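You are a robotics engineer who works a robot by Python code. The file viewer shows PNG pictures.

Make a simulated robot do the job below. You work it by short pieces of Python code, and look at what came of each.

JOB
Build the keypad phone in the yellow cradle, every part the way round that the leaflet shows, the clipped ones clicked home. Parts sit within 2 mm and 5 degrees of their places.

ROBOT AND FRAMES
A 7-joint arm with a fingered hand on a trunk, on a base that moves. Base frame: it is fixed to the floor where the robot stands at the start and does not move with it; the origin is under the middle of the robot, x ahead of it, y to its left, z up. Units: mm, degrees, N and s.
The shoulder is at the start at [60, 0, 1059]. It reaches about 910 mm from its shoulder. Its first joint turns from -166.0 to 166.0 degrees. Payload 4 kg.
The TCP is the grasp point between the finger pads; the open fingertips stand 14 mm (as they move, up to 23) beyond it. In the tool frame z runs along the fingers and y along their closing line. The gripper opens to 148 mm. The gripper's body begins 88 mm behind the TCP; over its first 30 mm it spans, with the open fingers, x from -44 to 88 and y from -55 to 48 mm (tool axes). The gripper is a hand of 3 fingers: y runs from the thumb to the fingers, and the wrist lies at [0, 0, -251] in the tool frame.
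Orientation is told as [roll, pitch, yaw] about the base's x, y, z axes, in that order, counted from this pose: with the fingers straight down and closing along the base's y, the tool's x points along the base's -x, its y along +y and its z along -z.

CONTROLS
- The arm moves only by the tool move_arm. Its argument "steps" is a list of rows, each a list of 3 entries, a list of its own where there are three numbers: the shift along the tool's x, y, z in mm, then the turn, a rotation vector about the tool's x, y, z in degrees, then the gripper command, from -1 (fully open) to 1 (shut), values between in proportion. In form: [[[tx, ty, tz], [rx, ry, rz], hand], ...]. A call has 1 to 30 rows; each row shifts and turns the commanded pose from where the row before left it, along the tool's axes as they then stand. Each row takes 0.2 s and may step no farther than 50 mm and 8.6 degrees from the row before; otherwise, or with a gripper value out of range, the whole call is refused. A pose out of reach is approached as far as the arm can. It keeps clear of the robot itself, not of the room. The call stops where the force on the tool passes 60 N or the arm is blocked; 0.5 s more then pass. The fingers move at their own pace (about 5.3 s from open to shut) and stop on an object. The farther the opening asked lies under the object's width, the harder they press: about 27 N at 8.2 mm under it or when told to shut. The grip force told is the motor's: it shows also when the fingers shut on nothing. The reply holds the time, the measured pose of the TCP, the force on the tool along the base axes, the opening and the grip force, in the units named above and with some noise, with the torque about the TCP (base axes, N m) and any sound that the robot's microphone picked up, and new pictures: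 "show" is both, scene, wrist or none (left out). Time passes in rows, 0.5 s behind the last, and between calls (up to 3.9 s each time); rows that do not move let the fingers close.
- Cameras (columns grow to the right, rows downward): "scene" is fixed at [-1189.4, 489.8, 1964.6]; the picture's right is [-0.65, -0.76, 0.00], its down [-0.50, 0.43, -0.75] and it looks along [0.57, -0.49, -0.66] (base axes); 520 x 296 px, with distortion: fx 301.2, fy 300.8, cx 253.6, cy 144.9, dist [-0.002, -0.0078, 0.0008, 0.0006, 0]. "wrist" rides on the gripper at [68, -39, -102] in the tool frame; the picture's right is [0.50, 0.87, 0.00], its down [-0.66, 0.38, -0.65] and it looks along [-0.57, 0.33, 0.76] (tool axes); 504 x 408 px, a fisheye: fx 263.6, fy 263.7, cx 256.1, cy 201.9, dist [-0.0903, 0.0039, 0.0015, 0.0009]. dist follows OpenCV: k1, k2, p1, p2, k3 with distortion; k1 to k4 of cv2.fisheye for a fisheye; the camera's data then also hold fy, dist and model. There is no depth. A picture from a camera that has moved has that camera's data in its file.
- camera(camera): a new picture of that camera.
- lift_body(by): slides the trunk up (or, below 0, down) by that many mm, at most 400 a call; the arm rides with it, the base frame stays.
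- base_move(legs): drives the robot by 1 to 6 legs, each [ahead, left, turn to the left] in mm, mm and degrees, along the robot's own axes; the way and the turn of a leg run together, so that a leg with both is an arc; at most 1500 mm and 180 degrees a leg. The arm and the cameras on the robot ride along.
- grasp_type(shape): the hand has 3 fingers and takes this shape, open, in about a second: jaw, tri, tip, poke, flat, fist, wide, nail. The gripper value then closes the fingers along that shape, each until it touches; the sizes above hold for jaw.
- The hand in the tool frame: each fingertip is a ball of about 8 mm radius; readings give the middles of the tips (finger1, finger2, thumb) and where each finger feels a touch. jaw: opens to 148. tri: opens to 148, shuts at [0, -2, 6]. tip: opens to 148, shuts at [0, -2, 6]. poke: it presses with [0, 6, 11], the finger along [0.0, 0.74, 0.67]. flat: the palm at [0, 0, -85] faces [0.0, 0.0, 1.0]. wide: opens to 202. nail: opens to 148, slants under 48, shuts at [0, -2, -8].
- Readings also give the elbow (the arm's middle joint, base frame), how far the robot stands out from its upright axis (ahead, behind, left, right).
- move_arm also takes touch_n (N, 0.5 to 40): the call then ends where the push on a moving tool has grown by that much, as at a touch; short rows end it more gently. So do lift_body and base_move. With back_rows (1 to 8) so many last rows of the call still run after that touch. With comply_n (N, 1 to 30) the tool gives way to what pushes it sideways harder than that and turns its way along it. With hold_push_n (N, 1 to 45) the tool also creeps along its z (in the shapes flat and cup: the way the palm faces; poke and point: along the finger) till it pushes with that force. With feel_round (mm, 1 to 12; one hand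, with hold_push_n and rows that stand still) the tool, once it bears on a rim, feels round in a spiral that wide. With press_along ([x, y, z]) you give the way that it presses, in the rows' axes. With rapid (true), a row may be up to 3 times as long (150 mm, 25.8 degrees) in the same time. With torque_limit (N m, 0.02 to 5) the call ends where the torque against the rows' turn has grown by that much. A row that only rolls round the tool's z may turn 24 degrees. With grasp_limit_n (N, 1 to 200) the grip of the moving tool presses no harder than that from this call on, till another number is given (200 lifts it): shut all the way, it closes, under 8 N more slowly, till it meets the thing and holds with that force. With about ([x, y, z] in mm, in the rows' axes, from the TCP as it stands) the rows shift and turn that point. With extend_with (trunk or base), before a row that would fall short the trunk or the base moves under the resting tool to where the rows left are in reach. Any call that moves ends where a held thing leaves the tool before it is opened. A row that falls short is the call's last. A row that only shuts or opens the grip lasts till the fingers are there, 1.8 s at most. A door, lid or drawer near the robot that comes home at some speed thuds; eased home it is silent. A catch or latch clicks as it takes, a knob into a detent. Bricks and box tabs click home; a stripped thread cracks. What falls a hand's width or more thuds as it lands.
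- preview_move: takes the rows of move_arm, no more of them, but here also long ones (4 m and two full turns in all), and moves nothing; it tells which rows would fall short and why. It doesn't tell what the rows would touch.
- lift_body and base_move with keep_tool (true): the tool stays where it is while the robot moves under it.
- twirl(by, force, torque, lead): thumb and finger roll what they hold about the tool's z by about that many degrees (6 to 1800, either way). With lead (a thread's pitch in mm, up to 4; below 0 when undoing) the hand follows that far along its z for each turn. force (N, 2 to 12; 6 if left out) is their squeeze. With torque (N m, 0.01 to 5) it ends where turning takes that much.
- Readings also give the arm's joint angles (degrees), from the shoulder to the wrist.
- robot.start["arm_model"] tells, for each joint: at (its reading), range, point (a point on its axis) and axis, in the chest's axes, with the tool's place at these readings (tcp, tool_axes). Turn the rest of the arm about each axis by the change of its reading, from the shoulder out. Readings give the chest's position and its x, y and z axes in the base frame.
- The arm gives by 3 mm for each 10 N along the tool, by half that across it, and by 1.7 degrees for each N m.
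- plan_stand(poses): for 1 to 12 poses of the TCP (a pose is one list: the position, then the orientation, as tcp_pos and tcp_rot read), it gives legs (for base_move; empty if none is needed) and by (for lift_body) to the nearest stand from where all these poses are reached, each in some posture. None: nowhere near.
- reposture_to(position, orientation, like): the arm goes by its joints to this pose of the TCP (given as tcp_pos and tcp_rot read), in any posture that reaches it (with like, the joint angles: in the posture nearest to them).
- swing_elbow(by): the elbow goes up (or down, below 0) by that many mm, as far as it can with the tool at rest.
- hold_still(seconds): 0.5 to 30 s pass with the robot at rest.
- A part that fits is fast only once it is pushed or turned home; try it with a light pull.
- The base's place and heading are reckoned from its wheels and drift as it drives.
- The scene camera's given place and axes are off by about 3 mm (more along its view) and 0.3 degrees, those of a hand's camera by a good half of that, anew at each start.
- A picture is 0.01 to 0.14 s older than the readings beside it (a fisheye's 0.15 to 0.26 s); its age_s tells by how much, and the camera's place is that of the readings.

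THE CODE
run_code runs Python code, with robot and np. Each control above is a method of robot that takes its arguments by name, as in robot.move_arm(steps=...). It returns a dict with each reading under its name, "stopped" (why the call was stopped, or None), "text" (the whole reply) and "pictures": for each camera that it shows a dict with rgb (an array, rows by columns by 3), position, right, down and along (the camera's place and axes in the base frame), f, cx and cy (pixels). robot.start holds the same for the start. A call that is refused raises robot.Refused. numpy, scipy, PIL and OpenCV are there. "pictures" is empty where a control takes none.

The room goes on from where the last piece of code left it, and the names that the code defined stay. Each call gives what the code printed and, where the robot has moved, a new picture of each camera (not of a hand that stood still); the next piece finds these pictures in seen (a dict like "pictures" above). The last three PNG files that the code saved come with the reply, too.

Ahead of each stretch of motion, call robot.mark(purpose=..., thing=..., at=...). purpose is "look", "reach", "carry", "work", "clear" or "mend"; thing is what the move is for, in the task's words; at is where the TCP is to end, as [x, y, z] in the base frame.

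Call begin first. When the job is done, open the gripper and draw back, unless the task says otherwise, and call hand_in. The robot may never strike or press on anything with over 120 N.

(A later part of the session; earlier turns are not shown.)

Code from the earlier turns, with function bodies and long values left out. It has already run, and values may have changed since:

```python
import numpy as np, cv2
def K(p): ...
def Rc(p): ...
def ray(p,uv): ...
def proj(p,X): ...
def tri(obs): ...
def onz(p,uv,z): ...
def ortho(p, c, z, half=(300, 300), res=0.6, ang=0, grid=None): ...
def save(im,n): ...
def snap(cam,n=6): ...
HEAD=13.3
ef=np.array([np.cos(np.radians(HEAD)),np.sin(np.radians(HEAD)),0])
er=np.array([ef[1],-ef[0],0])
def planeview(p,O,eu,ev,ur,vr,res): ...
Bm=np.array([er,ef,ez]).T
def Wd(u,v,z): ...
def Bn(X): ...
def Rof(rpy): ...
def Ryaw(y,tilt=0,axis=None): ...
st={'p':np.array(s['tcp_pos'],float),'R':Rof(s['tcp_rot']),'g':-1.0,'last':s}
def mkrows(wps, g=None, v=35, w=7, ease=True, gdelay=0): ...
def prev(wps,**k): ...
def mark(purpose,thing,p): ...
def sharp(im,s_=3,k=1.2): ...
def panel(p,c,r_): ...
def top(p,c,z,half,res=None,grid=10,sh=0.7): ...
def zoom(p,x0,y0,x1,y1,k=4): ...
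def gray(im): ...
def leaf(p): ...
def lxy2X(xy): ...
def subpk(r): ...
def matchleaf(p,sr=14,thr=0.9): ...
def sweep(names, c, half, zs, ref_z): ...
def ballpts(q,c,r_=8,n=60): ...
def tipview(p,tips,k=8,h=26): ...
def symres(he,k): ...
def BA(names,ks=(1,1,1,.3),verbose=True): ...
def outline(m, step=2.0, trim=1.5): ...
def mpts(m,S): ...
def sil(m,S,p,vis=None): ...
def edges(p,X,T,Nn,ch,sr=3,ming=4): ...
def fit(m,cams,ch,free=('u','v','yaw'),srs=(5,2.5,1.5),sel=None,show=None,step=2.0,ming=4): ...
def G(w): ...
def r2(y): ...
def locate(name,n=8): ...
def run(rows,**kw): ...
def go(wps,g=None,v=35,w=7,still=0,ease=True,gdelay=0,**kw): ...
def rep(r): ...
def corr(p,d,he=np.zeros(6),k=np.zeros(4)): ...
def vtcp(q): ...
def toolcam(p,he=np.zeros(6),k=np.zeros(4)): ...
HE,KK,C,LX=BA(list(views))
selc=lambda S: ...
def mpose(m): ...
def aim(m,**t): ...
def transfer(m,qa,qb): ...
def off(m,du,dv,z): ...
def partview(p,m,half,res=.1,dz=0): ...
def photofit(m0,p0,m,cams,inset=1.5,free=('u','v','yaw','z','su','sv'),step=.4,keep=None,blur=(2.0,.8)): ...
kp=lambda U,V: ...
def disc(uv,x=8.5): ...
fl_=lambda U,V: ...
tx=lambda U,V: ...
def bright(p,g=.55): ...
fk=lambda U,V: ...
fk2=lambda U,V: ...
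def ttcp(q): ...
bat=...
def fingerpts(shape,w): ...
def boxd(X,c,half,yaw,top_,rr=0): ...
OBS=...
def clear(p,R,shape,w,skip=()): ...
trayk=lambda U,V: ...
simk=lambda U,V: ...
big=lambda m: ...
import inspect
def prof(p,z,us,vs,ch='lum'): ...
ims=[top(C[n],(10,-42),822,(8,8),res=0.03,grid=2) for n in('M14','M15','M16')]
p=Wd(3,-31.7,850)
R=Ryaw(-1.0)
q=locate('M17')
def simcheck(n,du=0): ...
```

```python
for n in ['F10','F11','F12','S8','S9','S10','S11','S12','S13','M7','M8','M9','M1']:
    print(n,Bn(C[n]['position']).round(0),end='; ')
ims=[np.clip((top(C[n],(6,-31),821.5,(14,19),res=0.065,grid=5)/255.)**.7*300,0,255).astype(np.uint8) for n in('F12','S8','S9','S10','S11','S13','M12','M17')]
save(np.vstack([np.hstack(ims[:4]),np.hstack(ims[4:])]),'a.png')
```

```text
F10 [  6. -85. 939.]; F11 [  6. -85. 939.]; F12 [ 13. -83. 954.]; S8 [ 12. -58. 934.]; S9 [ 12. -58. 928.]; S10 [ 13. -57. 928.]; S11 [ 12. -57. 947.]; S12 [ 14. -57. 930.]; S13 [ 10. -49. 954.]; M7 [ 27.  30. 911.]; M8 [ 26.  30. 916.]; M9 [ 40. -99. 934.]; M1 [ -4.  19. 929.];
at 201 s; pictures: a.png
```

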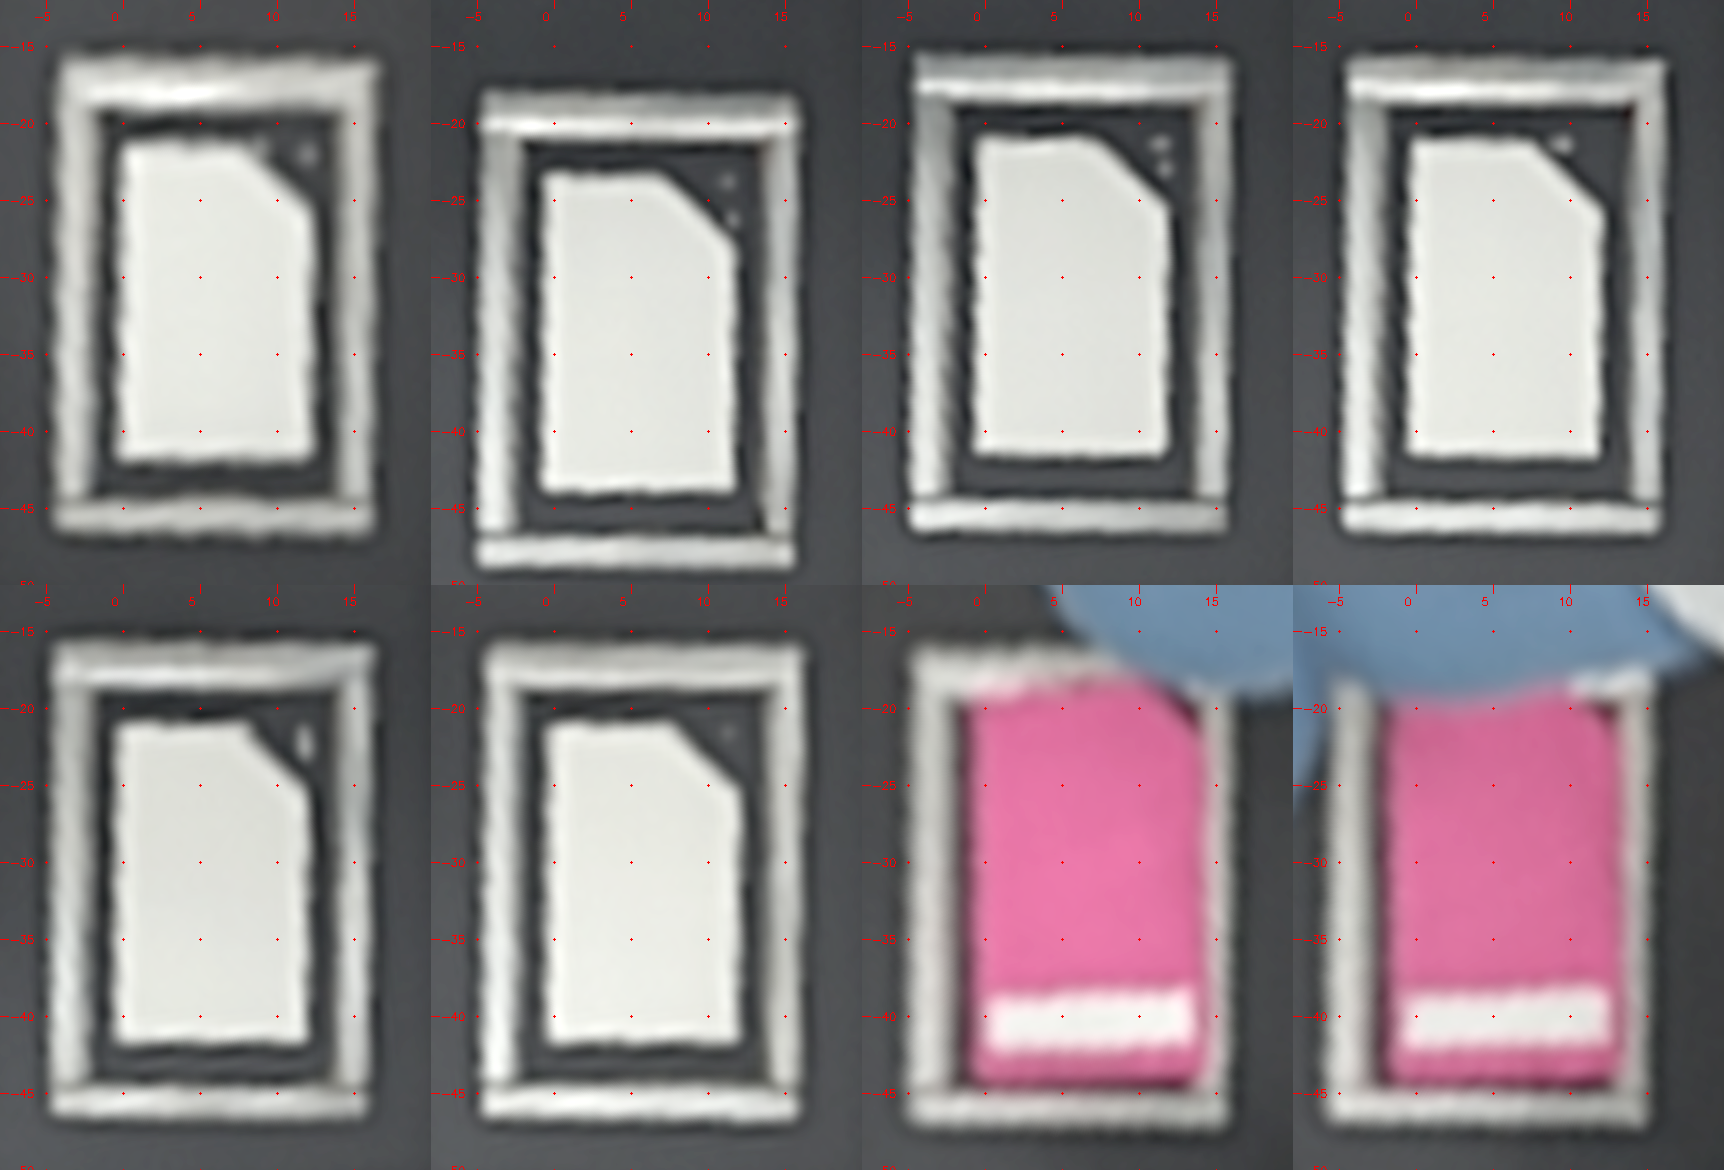

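```python
d=np.cos(np.radians(140))*er+np.sin(np.radians(140))*ef
Rn=Ryaw(20,-3,np.cross([0,0,1],d))
def padpose(u,v,z,tip=(-71,41,6)): return Wd(u,v,z+7.8)-Rn@np.array(tip,float)
p=padpose(8.3,-33,822.4); print(Bn(p),[Bn(p+Rn@np.array(t)) for t in((71,41,6),(0,-82,6))])
mark('mend','SIM card',p)
r=robot.grasp_type(shape='tip'); st['g']=-1; rep(r)
go([(padpose(8.3,-33,840),Rn),(padpose(8.3,-33,828),None)],v=25,w=7,still=2,grasp_limit_n=2.5)
q=locate('M18'); print(vtcp(q))
save(top(q,(5,-30),822,(30,30),grid=5),'a.png')
save(np.hstack([top(C[n],(5,-45),816.4,(40,35),res=.1,grid=5) for n in('M12','M17')]),'b.png')
```

```text
[ 71.27 -85.82 831.9 ] [array([  56.74, -166.33,  823.76]), array([148.04, -57.54, 823.76])]
t 201.6 | tcp [  2.74 -31.89 850.3 ] rot [-0.3 -0.1 -1. ] F [-1.64  0.9   0.2 ] w 144.7 gf 0.1
    wrist_torque: [0.02, 0.03, -0.01]
    fingertips: [[65.5, 39.1, 8.0], [-68.5, 39.2, 7.4], [-0.7, -79.9, 7.1]]
t 203.2 | tcp [ 71.83 -86.03 839.  ] rot [ 1.3 -2.6 19.8] F [0.24 0.56 0.  ] w 147.8 gf 0.1
    mean force: [0.33, 0.51, -0.29]
    wrist_torque: [-0.02, -0.01, 0.03]
    fingertips: [[71.1, 41.1, 5.6], [-71.0, 41.5, 5.8], [-0.4, -81.8, 5.9]]
    cmd [ 71.27 -85.82 837.5 ]
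M18 n 31 d [ 0.13 -0.54  0.22  0.01 -0.06 -0.13] err 0.08
(array([ 72.24, -85.98, 838.84]), array([ 1.37, -2.61, 19.64]))
at 203 s; pictures: scene, wrist, a.png, b.png
```

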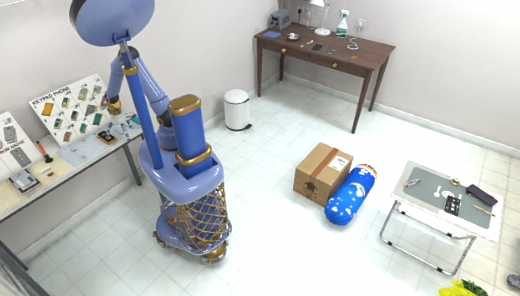

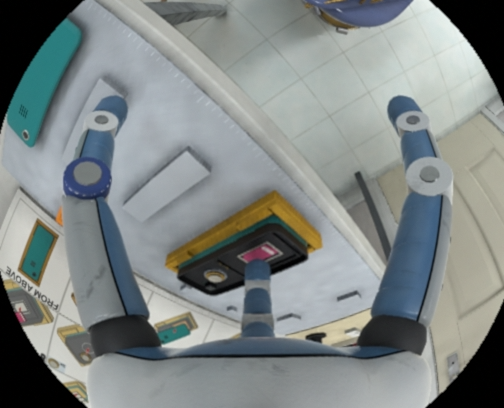

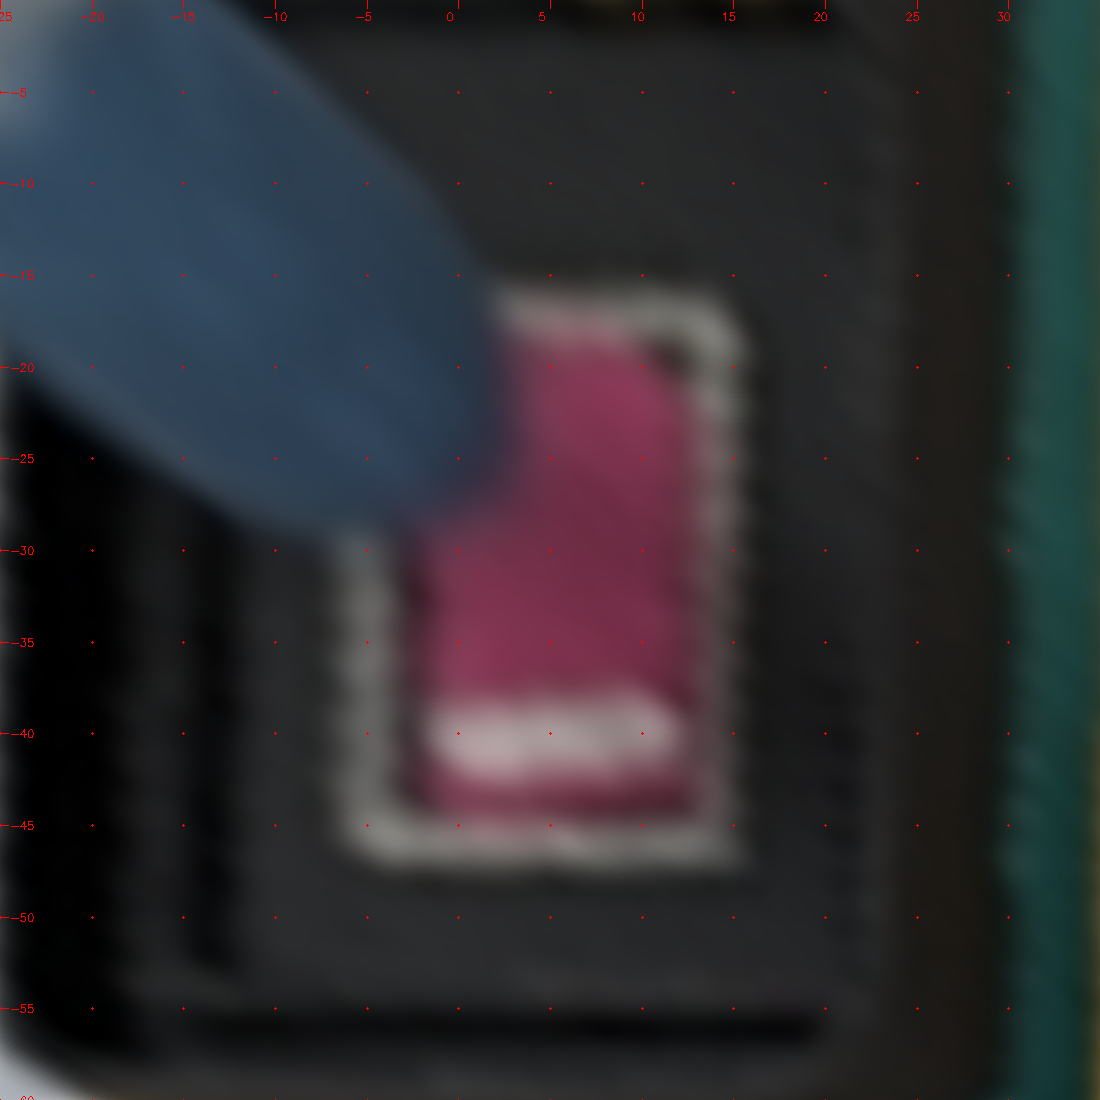

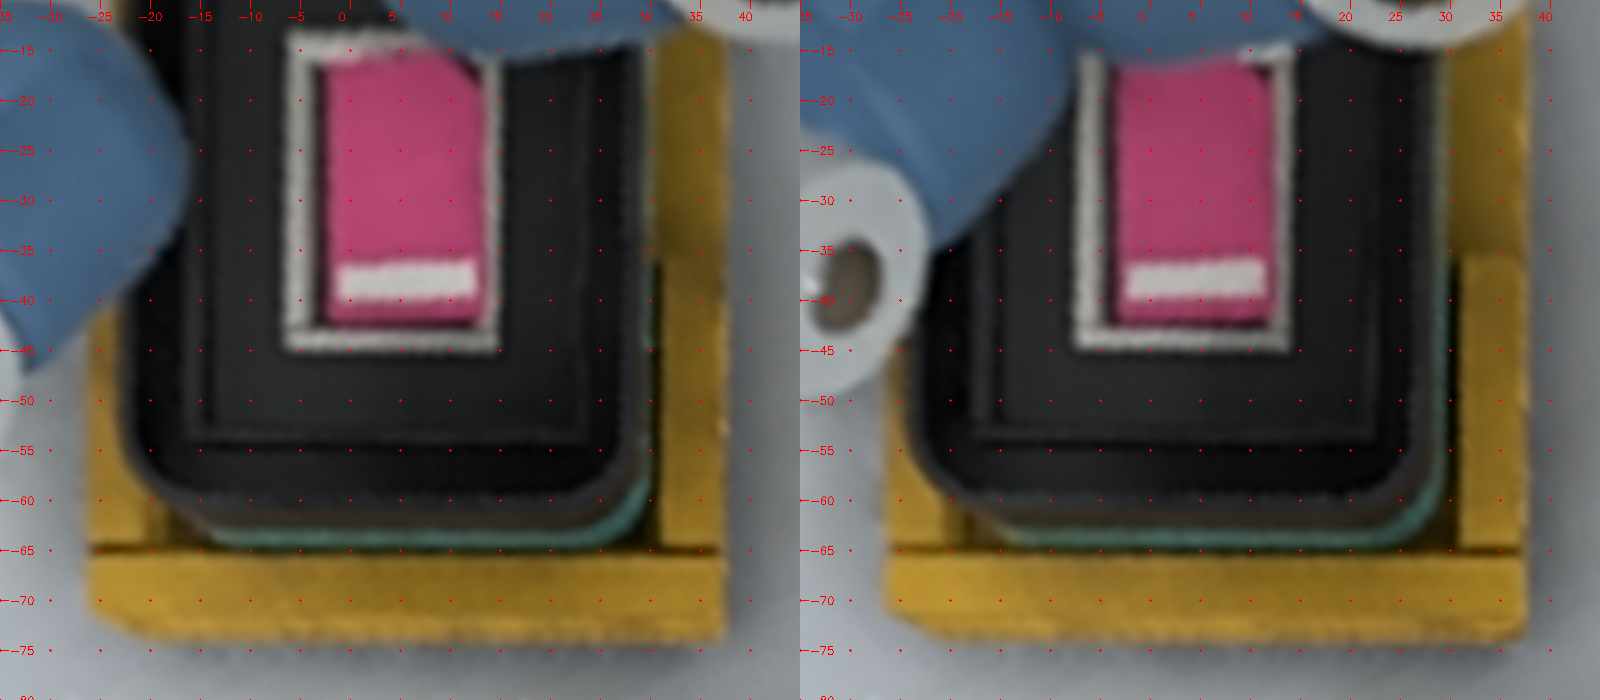

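```python
mark('mend','SIM card',padpose(4,-33,822))
r=go([(padpose(7.6,-33,823.5),None),(padpose(7.6,-33,818),None)],v=0.7,ease=False,touch_n=1.5,grasp_limit_n=2.5)
zc=st['p'][2]-padpose(7.6,-33,0)[2]; print('contact',zc)
if r['stopped'] and zc<825:
    go([(padpose(7.4,-33,zc-1.1),None),(padpose(3.8,-33.2,zc-1.5),None)],v=0.9,ease=False,still=2,grasp_limit_n=2.5)
q=locate('M19'); print(vtcp(q))
save(np.hstack([top(C[n],(5,-32),822,(20,22),res=.06,grid=5) for n in('M18','M19')]),'a.png')
```

```text
t 206.2 | tcp [ 69.97 -86.52 831.2 ] rot [ 1.4 -2.7 19.7] F [0.14 0.58 0.8 ] w 147.8 gf 0.0
    wrist_torque: [0.08, -0.02, 0.01]
    fingertips: [[71.1, 41.1, 5.6], [-71.0, 41.5, 5.8], [-0.4, -81.8, 5.9]]
    touch: [-, [-71.1, 39.7, 12.7], -]
    stopped in row 12: the force on the tool changed by as much as was asked; the commanded pose now lies on the row's line, as far along as the tool got
    cmd [ 70.57 -85.82 831.2 ]
contact 821.6991328967325
t 208.0 | tcp [ 66.65 -86.25 830.3 ] rot [ 1.4 -2.7 19.7] F [ 0.49 -0.53  1.4 ] w 147.8 gf 0.0
    mean force: [0.0, -0.47, 1.03]
    wrist_torque: [0.09, -0.07, -0.03]
    fingertips: [[71.1, 41.1, 5.6], [-71.0, 41.5, 5.8], [-0.4, -81.8, 5.9]]
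    touch: [-, [-71.0, 41.0, 13.3], -]
    cmd [ 66.77 -86.02 829.7 ]
M19 n 27 d [-0.78 -0.58  0.19  0.05 -0.01 -0.02] err 0.1
(array([ 66.84, -86.75, 830.56]), array([ 1.43, -2.77, 19.6 ]))
at 208 s; pictures: scene, wrist, a.png
```

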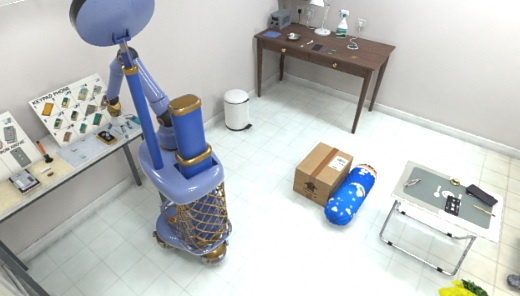

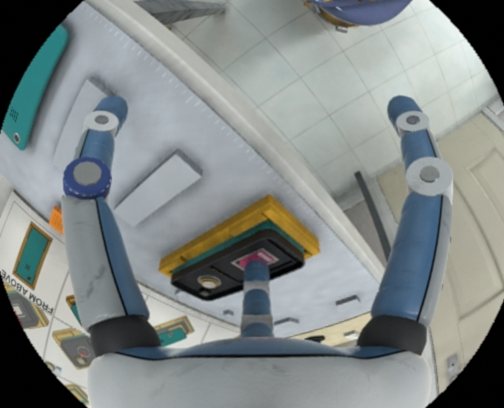

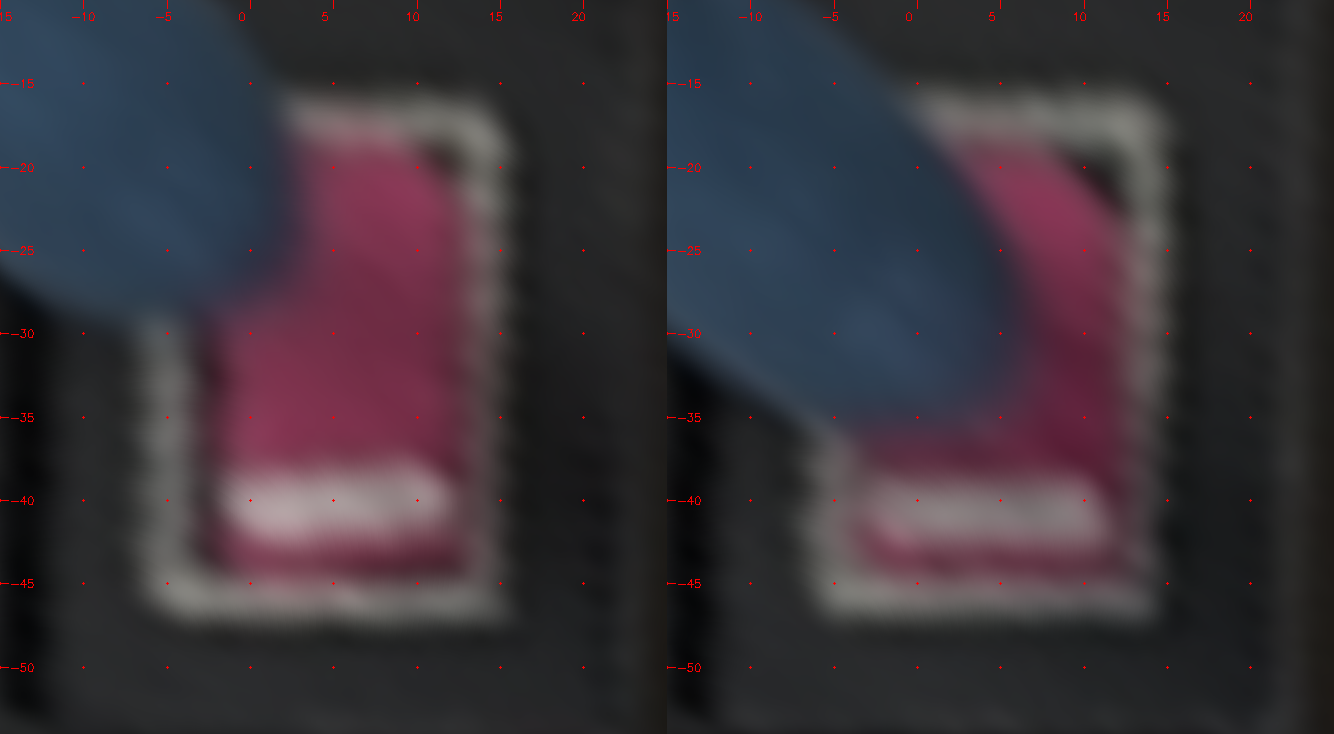

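```python
print(bat)
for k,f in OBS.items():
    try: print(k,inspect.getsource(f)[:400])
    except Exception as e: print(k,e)
best=sorted(C,key=lambda n:np.linalg.norm(Bn(C[n]['position'])-[126,91,815]))
print([(n,Bn(C[n]['position']).round(0).tolist()) for n in best[:10]])
ims=[top(C[n],(126,91),814.7,(40,32),res=.15,grid=10) for n in best[:9]]
save(np.vstack([np.hstack(ims[i:i+3]) for i in(0,3,6)]),'a.png')
for yaw,p in((30,(126.4,99,818.6)),(0,(132,90.8,818.6)),(-30,(126.4,82.6,818.6))):
    print(yaw,clear(p,Ryaw(yaw),'tip',64))
```

```text
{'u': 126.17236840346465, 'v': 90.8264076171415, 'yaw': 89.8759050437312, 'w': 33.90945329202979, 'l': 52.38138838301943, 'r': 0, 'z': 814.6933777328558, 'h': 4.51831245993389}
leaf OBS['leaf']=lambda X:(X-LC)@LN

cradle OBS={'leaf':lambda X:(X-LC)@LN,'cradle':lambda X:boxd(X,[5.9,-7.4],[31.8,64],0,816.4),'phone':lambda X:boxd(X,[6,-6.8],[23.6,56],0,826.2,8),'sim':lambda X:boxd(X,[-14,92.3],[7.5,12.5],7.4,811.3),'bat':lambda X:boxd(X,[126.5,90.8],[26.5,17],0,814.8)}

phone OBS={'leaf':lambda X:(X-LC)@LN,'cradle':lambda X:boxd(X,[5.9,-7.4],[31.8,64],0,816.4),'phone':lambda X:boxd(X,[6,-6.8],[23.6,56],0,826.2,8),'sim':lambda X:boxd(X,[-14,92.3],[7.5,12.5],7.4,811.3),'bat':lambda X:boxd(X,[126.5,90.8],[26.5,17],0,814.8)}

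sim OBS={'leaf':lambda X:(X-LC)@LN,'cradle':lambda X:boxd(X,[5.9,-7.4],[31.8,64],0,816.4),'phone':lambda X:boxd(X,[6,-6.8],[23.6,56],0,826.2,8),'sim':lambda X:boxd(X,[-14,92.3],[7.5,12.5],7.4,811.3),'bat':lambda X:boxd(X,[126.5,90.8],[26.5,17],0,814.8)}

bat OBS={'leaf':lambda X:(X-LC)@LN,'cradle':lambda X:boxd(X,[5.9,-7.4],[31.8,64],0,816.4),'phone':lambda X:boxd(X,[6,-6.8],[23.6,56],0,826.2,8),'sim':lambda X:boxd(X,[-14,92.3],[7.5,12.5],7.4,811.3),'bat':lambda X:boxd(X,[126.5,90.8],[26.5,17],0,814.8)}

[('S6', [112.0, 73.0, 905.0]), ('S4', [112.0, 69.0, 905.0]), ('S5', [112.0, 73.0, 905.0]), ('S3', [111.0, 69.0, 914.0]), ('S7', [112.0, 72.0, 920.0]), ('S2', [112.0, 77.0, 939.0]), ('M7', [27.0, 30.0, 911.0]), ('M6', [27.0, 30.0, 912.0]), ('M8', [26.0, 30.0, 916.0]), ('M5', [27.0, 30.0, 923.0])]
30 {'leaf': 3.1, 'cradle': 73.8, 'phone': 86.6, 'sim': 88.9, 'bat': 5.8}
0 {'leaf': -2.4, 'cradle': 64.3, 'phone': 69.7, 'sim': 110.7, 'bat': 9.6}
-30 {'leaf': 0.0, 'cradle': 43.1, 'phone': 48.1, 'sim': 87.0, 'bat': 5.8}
at 208 s; pictures: a.png
```

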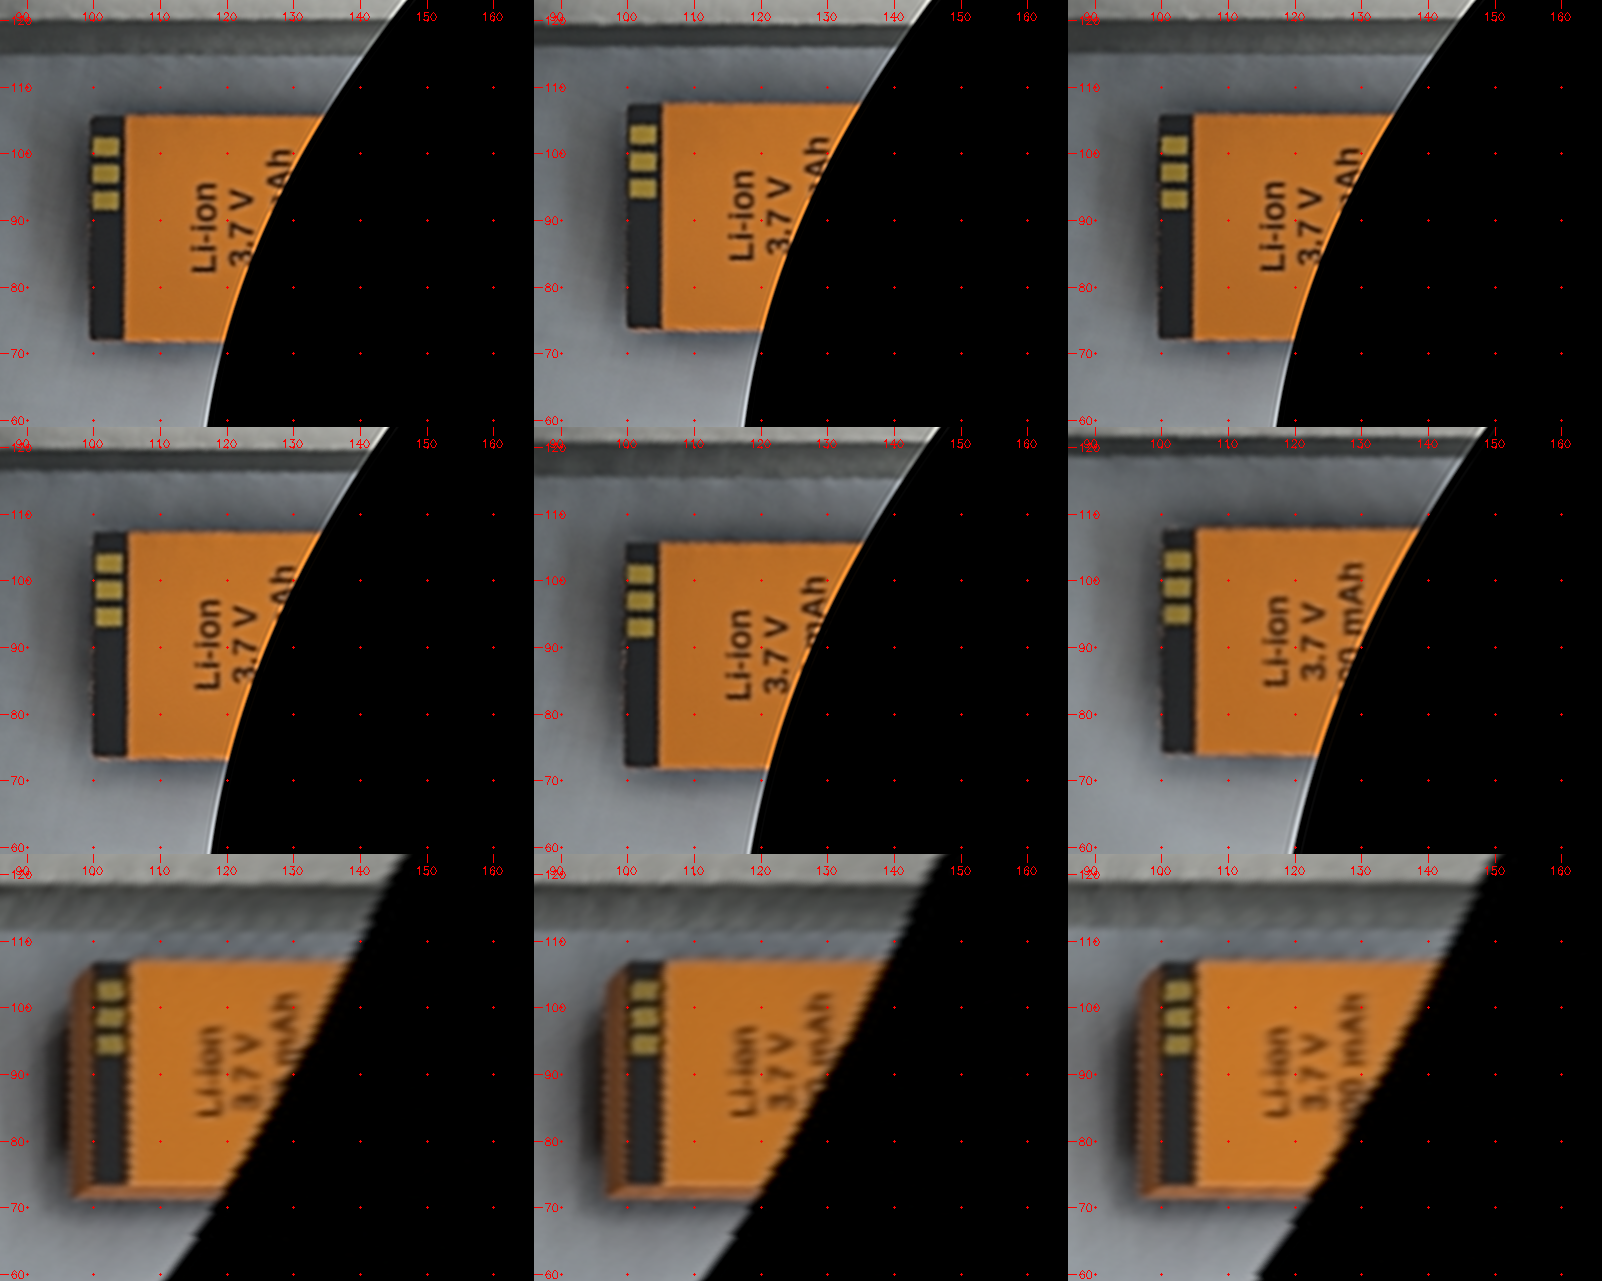

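```python
P_,Rr_=fingerpts('tip',62); X=Bn(Wd(126.4,98.6,819)+P_@Ryaw(30).T); print((OBS['leaf'](X)-Rr_).reshape(3,-1).round(0))
mark('clear','SIM card',padpose(3.8,-33.2,836))
go([(padpose(3.8,-33.2,826),None),(padpose(3.8,-33.2,838),None)],v=8,ease=False,grasp_limit_n=4)
mark('reach','battery',Wd(126.4,98.6,819.5))
go([(Wd(80,-45,858),Ryaw(24))],g=G(62),v=16,w=4,still=2,grasp_limit_n=200)
q=locate('T1'); print(vtcp(q))
save(np.hstack([top(q,(5,-32),822,(20,22),res=.06,grid=5),top(q,(126,91),814.7,(40,44),res=.12,grid=10)]),'a.png'); simcheck('T1',-2)
```

```text
[[55. 57. 59. 61. 64. 66. 68. 70. 70. 74. 78. 81. 85. 89. 92. 96. 96. 95. 95. 95. 95. 95. 95. 95.]
 [ 4.  5.  6.  7.  8. 10. 11. 12. 12. 13. 14. 15. 16. 17. 18. 19. 19. 23. 28. 33. 38. 42. 47. 52.]
 [ 4.  5.  6.  7.  8.  9. 10. 12. 11. 12. 13. 15. 16. 17. 18. 19. 18. 23. 28. 33. 38. 42. 47. 52.]]
t 209.0 | tcp [ 66.98 -86.12 847.2 ] rot [ 1.3 -2.7 19.7] F [-0.39  0.09  0.2 ] w 147.5 gf 0.0
    wrist_torque: [-0.01, 0.04, 0.02]
    fingertips: [[71.1, 41.1, 5.6], [-71.0, 41.5, 5.8], [-0.4, -81.8, 5.9]]
    cmd [ 66.77 -86.02 847.5 ]
t 210.7 | tcp [ 79.18 -45.84 858.5 ] rot [ 0.  -0.2 24. ] F [-0.61  0.04  0.  ] w 67.6 gf 10.7
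    mean force: [-0.01, 0.06, 0.07]
    wrist_torque: [-0.01, 0.02, 0.03]
    fingertips: [[35.0, 20.3, 6.3], [-34.2, 20.2, 6.3], [-0.2, -45.2, 6.6]]
    cmd [ 80. -45. 858.]
T1 n 36 d [ 0.21 -0.31 -0.32  0.1   0.05 -0.06] err 0.09
(array([ 80.06, -45.42, 858.17]), array([ 0.03, -0.17, 23.78]))
T1 stripe -0.94 -41.07 tray -0.58 -46.06 | left edge yaw -0.22 u -2.89 tray left yaw -0.32 u -6.25 gap 3.37 | tilt -2.0
at 211 s; pictures: scene, wrist, a.png
```

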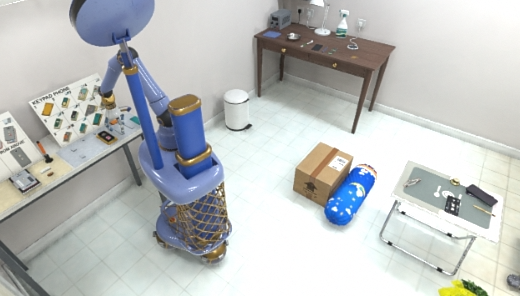

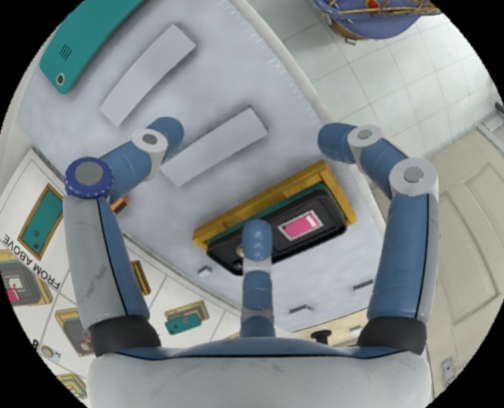

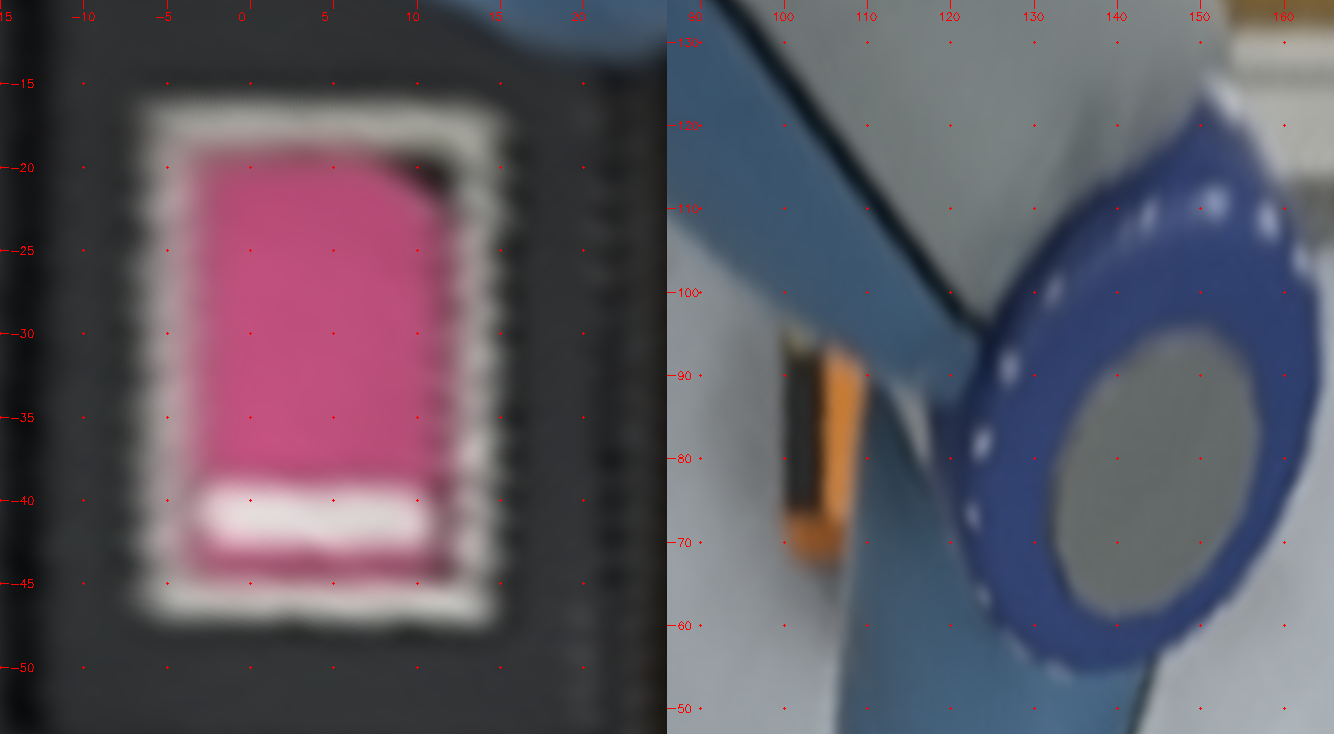

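```python
go([(Wd(122,80,842),Ryaw(30)),(Wd(126.3,98.6,834),None)],g=G(60),v=30,w=4,still=2,grasp_limit_n=200)
q=locate('T2'); print(vtcp(q),ttcp(q))
t2=fit({**bat,'l':53,'w':34},[q],'orange',free=('u','v','yaw','z'),sel=lambda S:S[:,1]<20,show='b.png')
save(top(q,(126,95),814.7,(50,44),grid=10),'a.png')
```

```text
t 212.6 | tcp [127.05  98.41 834.9 ] rot [-0.2  0.2 29.8] F [ 0.74  0.54 -0.3 ] w 60.0 gf 0.1
    mean force: [-0.11, -0.08, 0.14]
    wrist_torque: [0.05, -0.03, 0.01]
    fingertips: [[31.6, 19.6, 5.3], [-31.9, 18.8, 5.3], [-0.6, -37.6, 6.6]]
    cmd [126.3  98.6 834. ]
T2 n 20 d [ 1.35 -0.73  0.11  0.12  0.09 -0.09] err 0.16
(array([127.69,  98.99, 834.53]), array([-0.14,  0.14, 29.84])) [127.21  99.67 834.53]
u=125.76(0.16) v=90.40(0.08) yaw=89.82(0.18) z=813.14(0.26) n 84 med 0.09
at 213 s; pictures: scene, wrist, b.png, a.png
```

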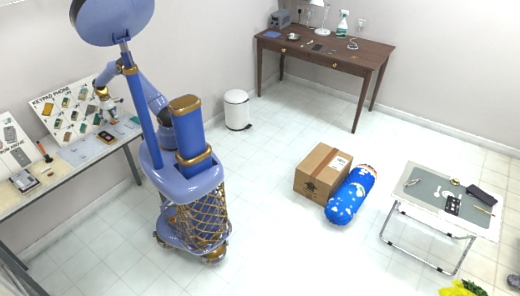

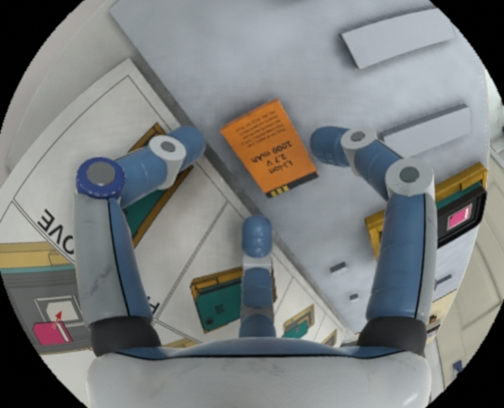

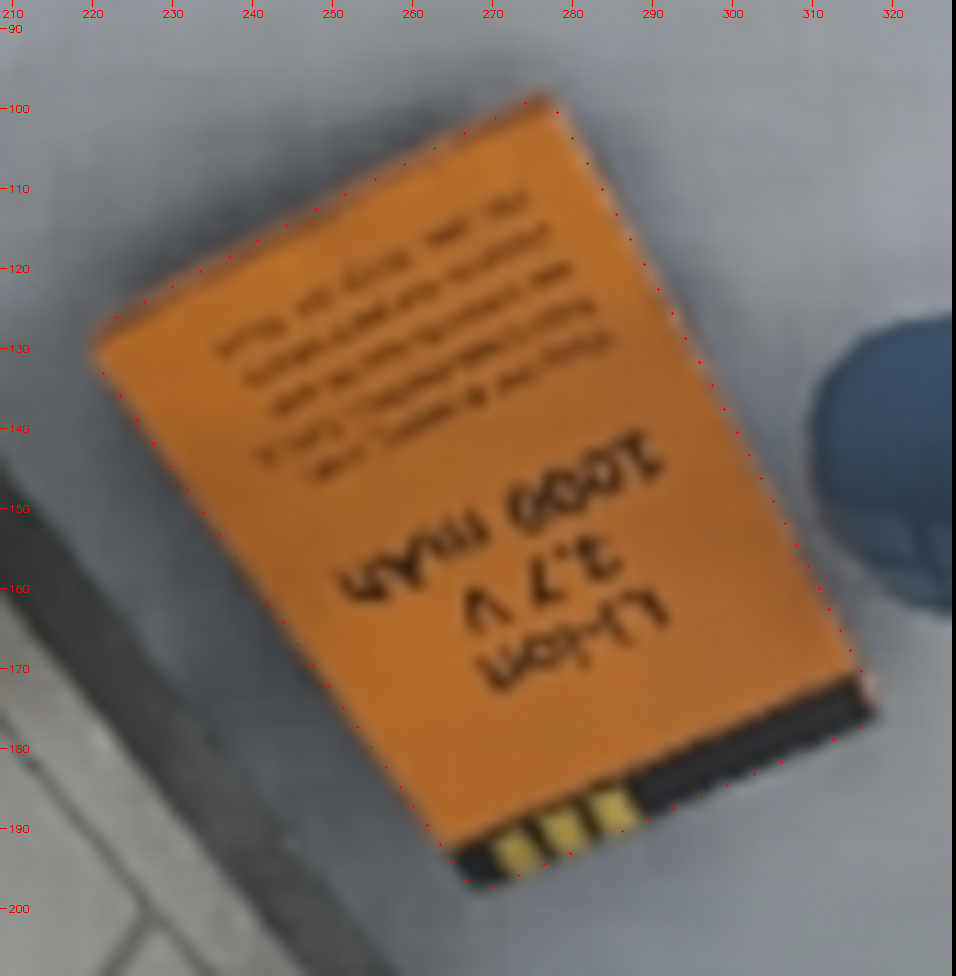

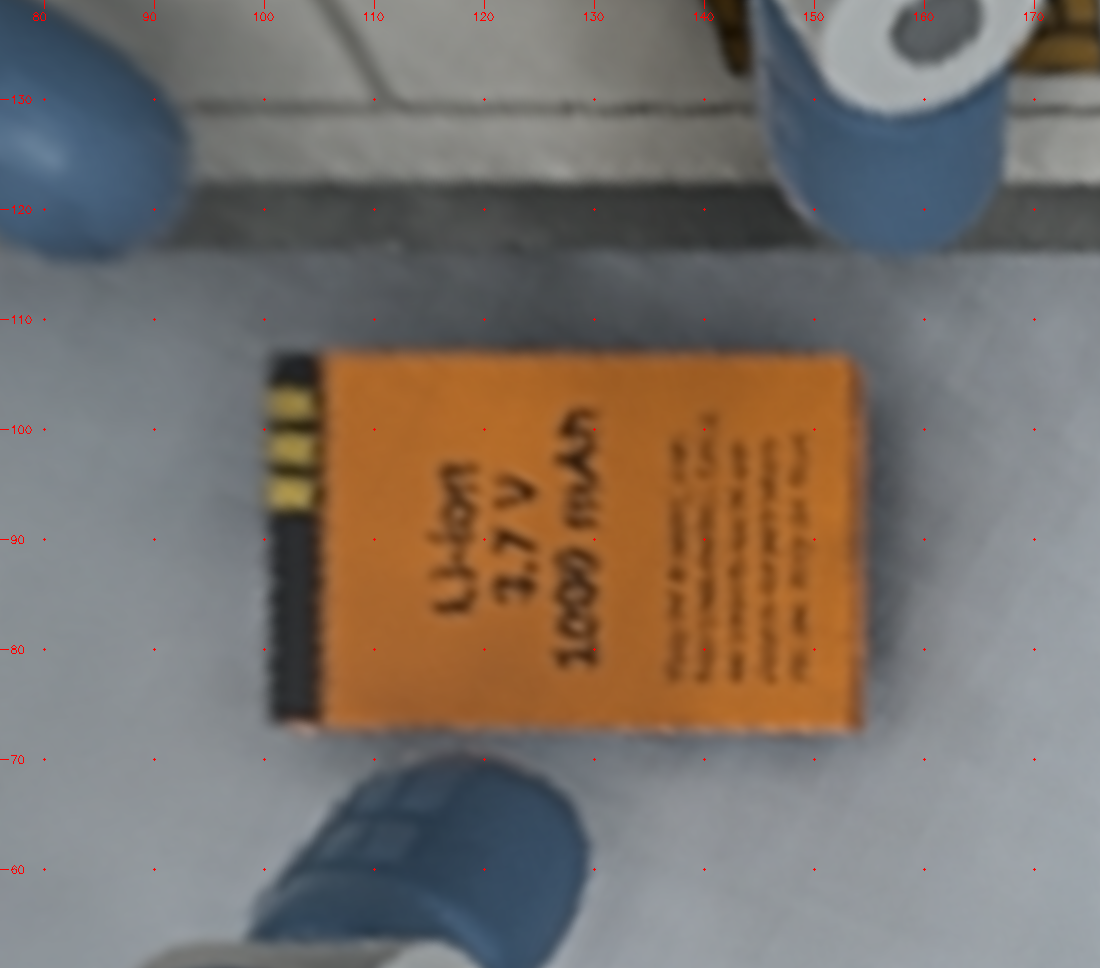

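```python
go([(Wd(125.9,97.0,824),Ryaw(30.1)),(Wd(125.9,97.0,818.8),None)],v=5,still=2,grasp_limit_n=4,touch_n=4)
q=locate('T3'); print(vtcp(q),ttcp(q))
tb={**bat,'u':126.85,'v':90.1,'z':814.7,'yaw':89.85,'w':34,'l':53,'h':4.5}
t3=photofit(tb,C['T2'],tb,[q],inset=1,free=('u','v','yaw','z'),keep=lambda U,V:(U>-12))
save(top(q,(126,95),814.7,(50,44),grid=10),'a.png')
```

```text
t 214.2 | tcp [126.71  96.54 819.  ] rot [-0.2  0.1 29.8] F [ 0.23 -0.77  0.5 ] w 60.0 gf 0.0
    mean force: [-0.18, -0.2, 0.07]
    wrist_torque: [0.01, -0.02, -0.03]
    fingertips: [[31.6, 19.6, 5.3], [-31.9, 18.8, 5.3], [-0.6, -37.6, 6.6]]
    cmd [125.9  97.  818.8]
T3 n 12 d [ 0.66 -0.61  0.03  0.12  0.1  -0.1 ] err 0.19
(array([127.1 ,  97.63, 819.28]), array([-0.21,  0.03, 29.76])) [126.63  98.31 819.28]
photo u=126.73 v=90.02 yaw=90.00 z=814.94 rms 0.16
at 214 s; pictures: scene, wrist, a.png
```

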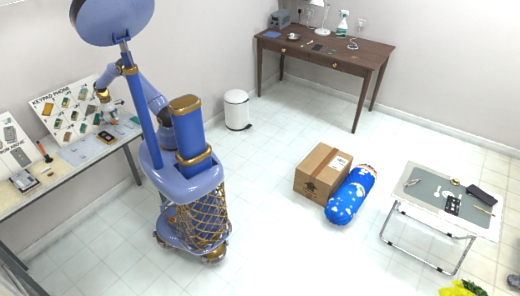

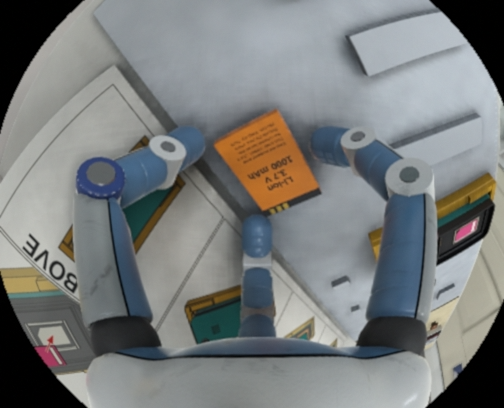

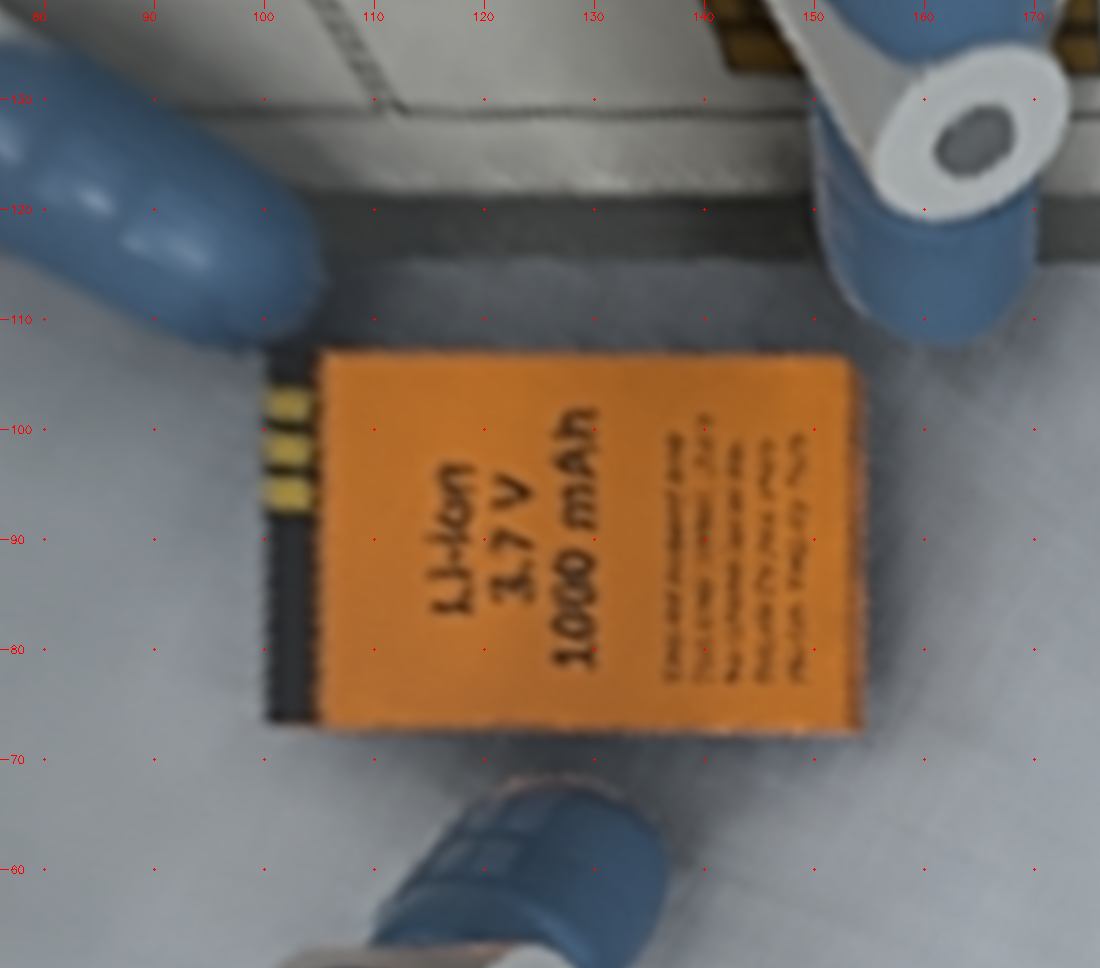

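```python
run([[[0,0,0],[0,0,0],G(43)]]*4,grasp_limit_n=3.5)
q=locate('T4'); print(vtcp(q),ttcp(q))
bk=lambda U,V:(U>-12)&~((U>8)&(abs(V)>17))
t4=photofit(tb,C['T2'],t3,[q],inset=1,keep=bk)
save(top(q,(126,95),814.7,(50,44),grid=10),'a.png')
```

```text
t 215.8 | tcp [126.71  96.54 819.  ] rot [-0.2  0.1 29.8] F [ 0.86 -0.72  0.1 ] w 45.7 gf 3.1
    mean force: [0.08, 0.01, 0.16]
    wrist_torque: [0.04, 0.03, 0.02]
    fingertips: [[26.6, 15.9, 5.3], [-26.2, 14.1, 3.9], [0.1, -30.6, 4.9]]
    touch: [[21.9, 11.7, 5.6], [-20.2, 17.1, 5.8], [6.1, -26.5, 4.7]]
    cmd [125.9  97.  818.8]
T4 n 14 d [ 0.83 -0.54  0.01  0.12  0.1  -0.08] err 0.22
(array([127.04,  97.78, 819.28]), array([-0.2 ,  0.03, 29.79])) [126.57  98.46 819.27]
photo u=127.57 v=90.09 yaw=88.69 z=814.56 su=-0.20 sv=0.86 rms 0.17
at 216 s; pictures: scene, wrist, a.png
```

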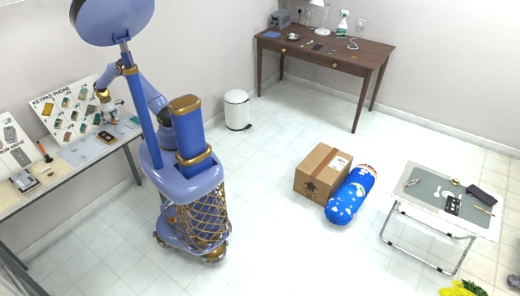

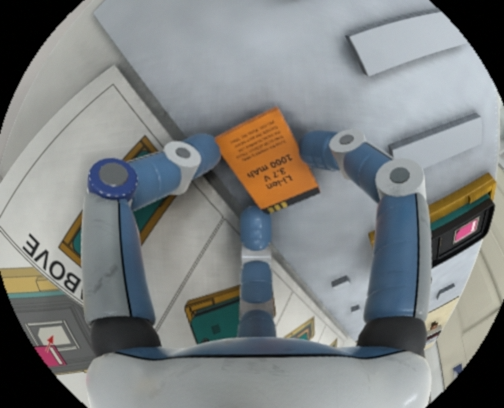

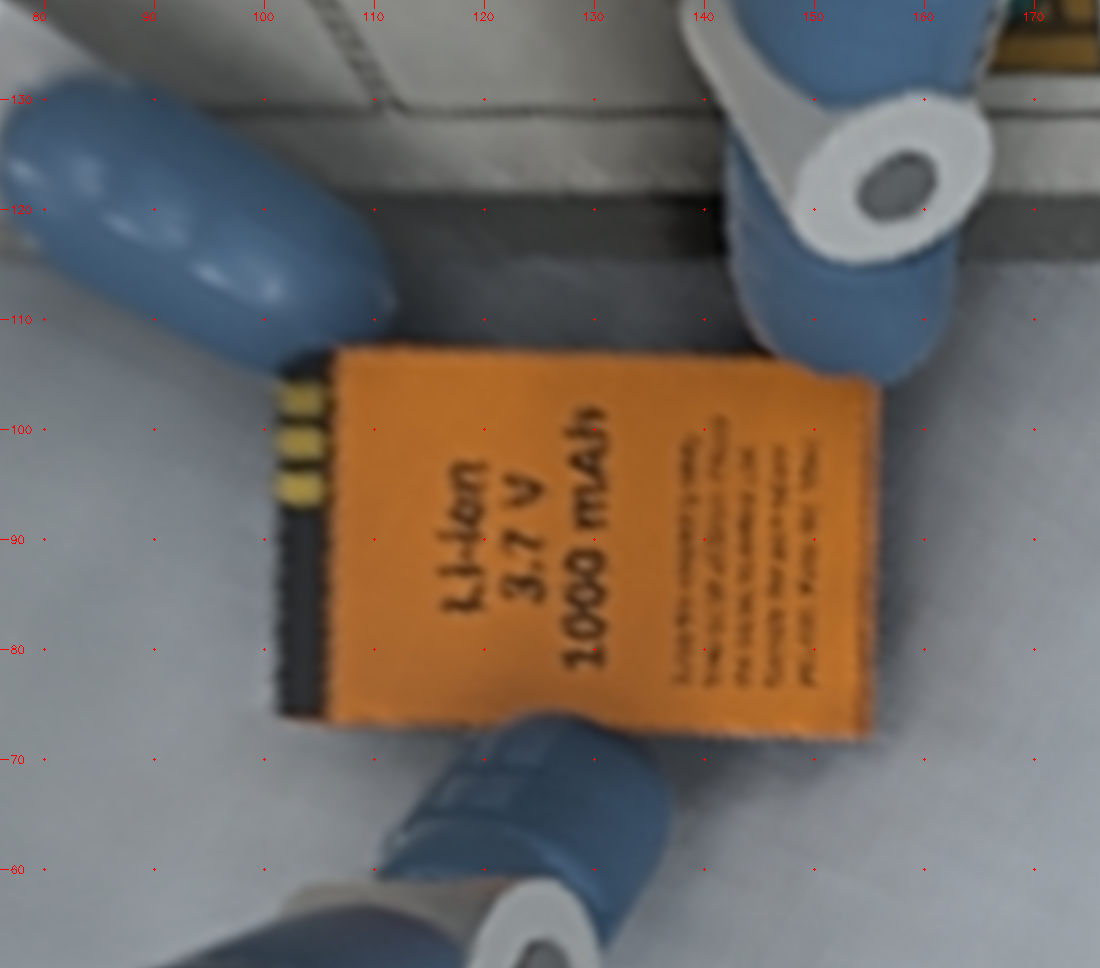

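```python
mark('carry','battery',Wd(13,-27.5,840))
go([(Wd(125.9,96.0,832),None)],v=3.5,still=2,grasp_limit_n=3.5)
q=locate('T5'); print(vtcp(q),ttcp(q))
t5=photofit(tb,C['T2'],transfer(t4,C['T4'],q),[q],inset=1,keep=bk)
save(top(q,(126,95),t5['z'],(50,44),grid=10),'a.png')
```

```text
t 217.4 | tcp [126.88  95.98 833.2 ] rot [-0.2  0.1 29.8] F [-0.07 -0.29  0.2 ] w 45.5 gf 3.9
    mean force: [0.09, -0.19, 0.14]
    wrist_torque: [0.02, -0.02, 0.01]
    fingertips: [[28.4, 15.5, 6.1], [-26.0, 15.1, 4.7], [0.4, -29.2, 4.4]]
    touch: [[21.9, 13.2, 5.8], [-19.8, 16.9, 5.9], [6.0, -25.7, 6.1]]
    cmd [125.9  96.  832. ]
T5 n 20 d [ 0.71 -0.2  -0.26 -0.    0.    0.04] err 0.13
(array([126.86,  96.65, 832.11]), array([-0.2 ,  0.11, 29.84])) [126.38  97.33 832.11]
held {'u': 127.39, 'v': 88.95, 'z': 827.41, 'yaw': 88.74, 'su': -0.16, 'sv': 0.79}
photo u=127.62 v=88.42 yaw=89.26 z=827.86 su=0.01 sv=0.88 rms 0.17
at 217 s; pictures: scene, wrist, a.png
```

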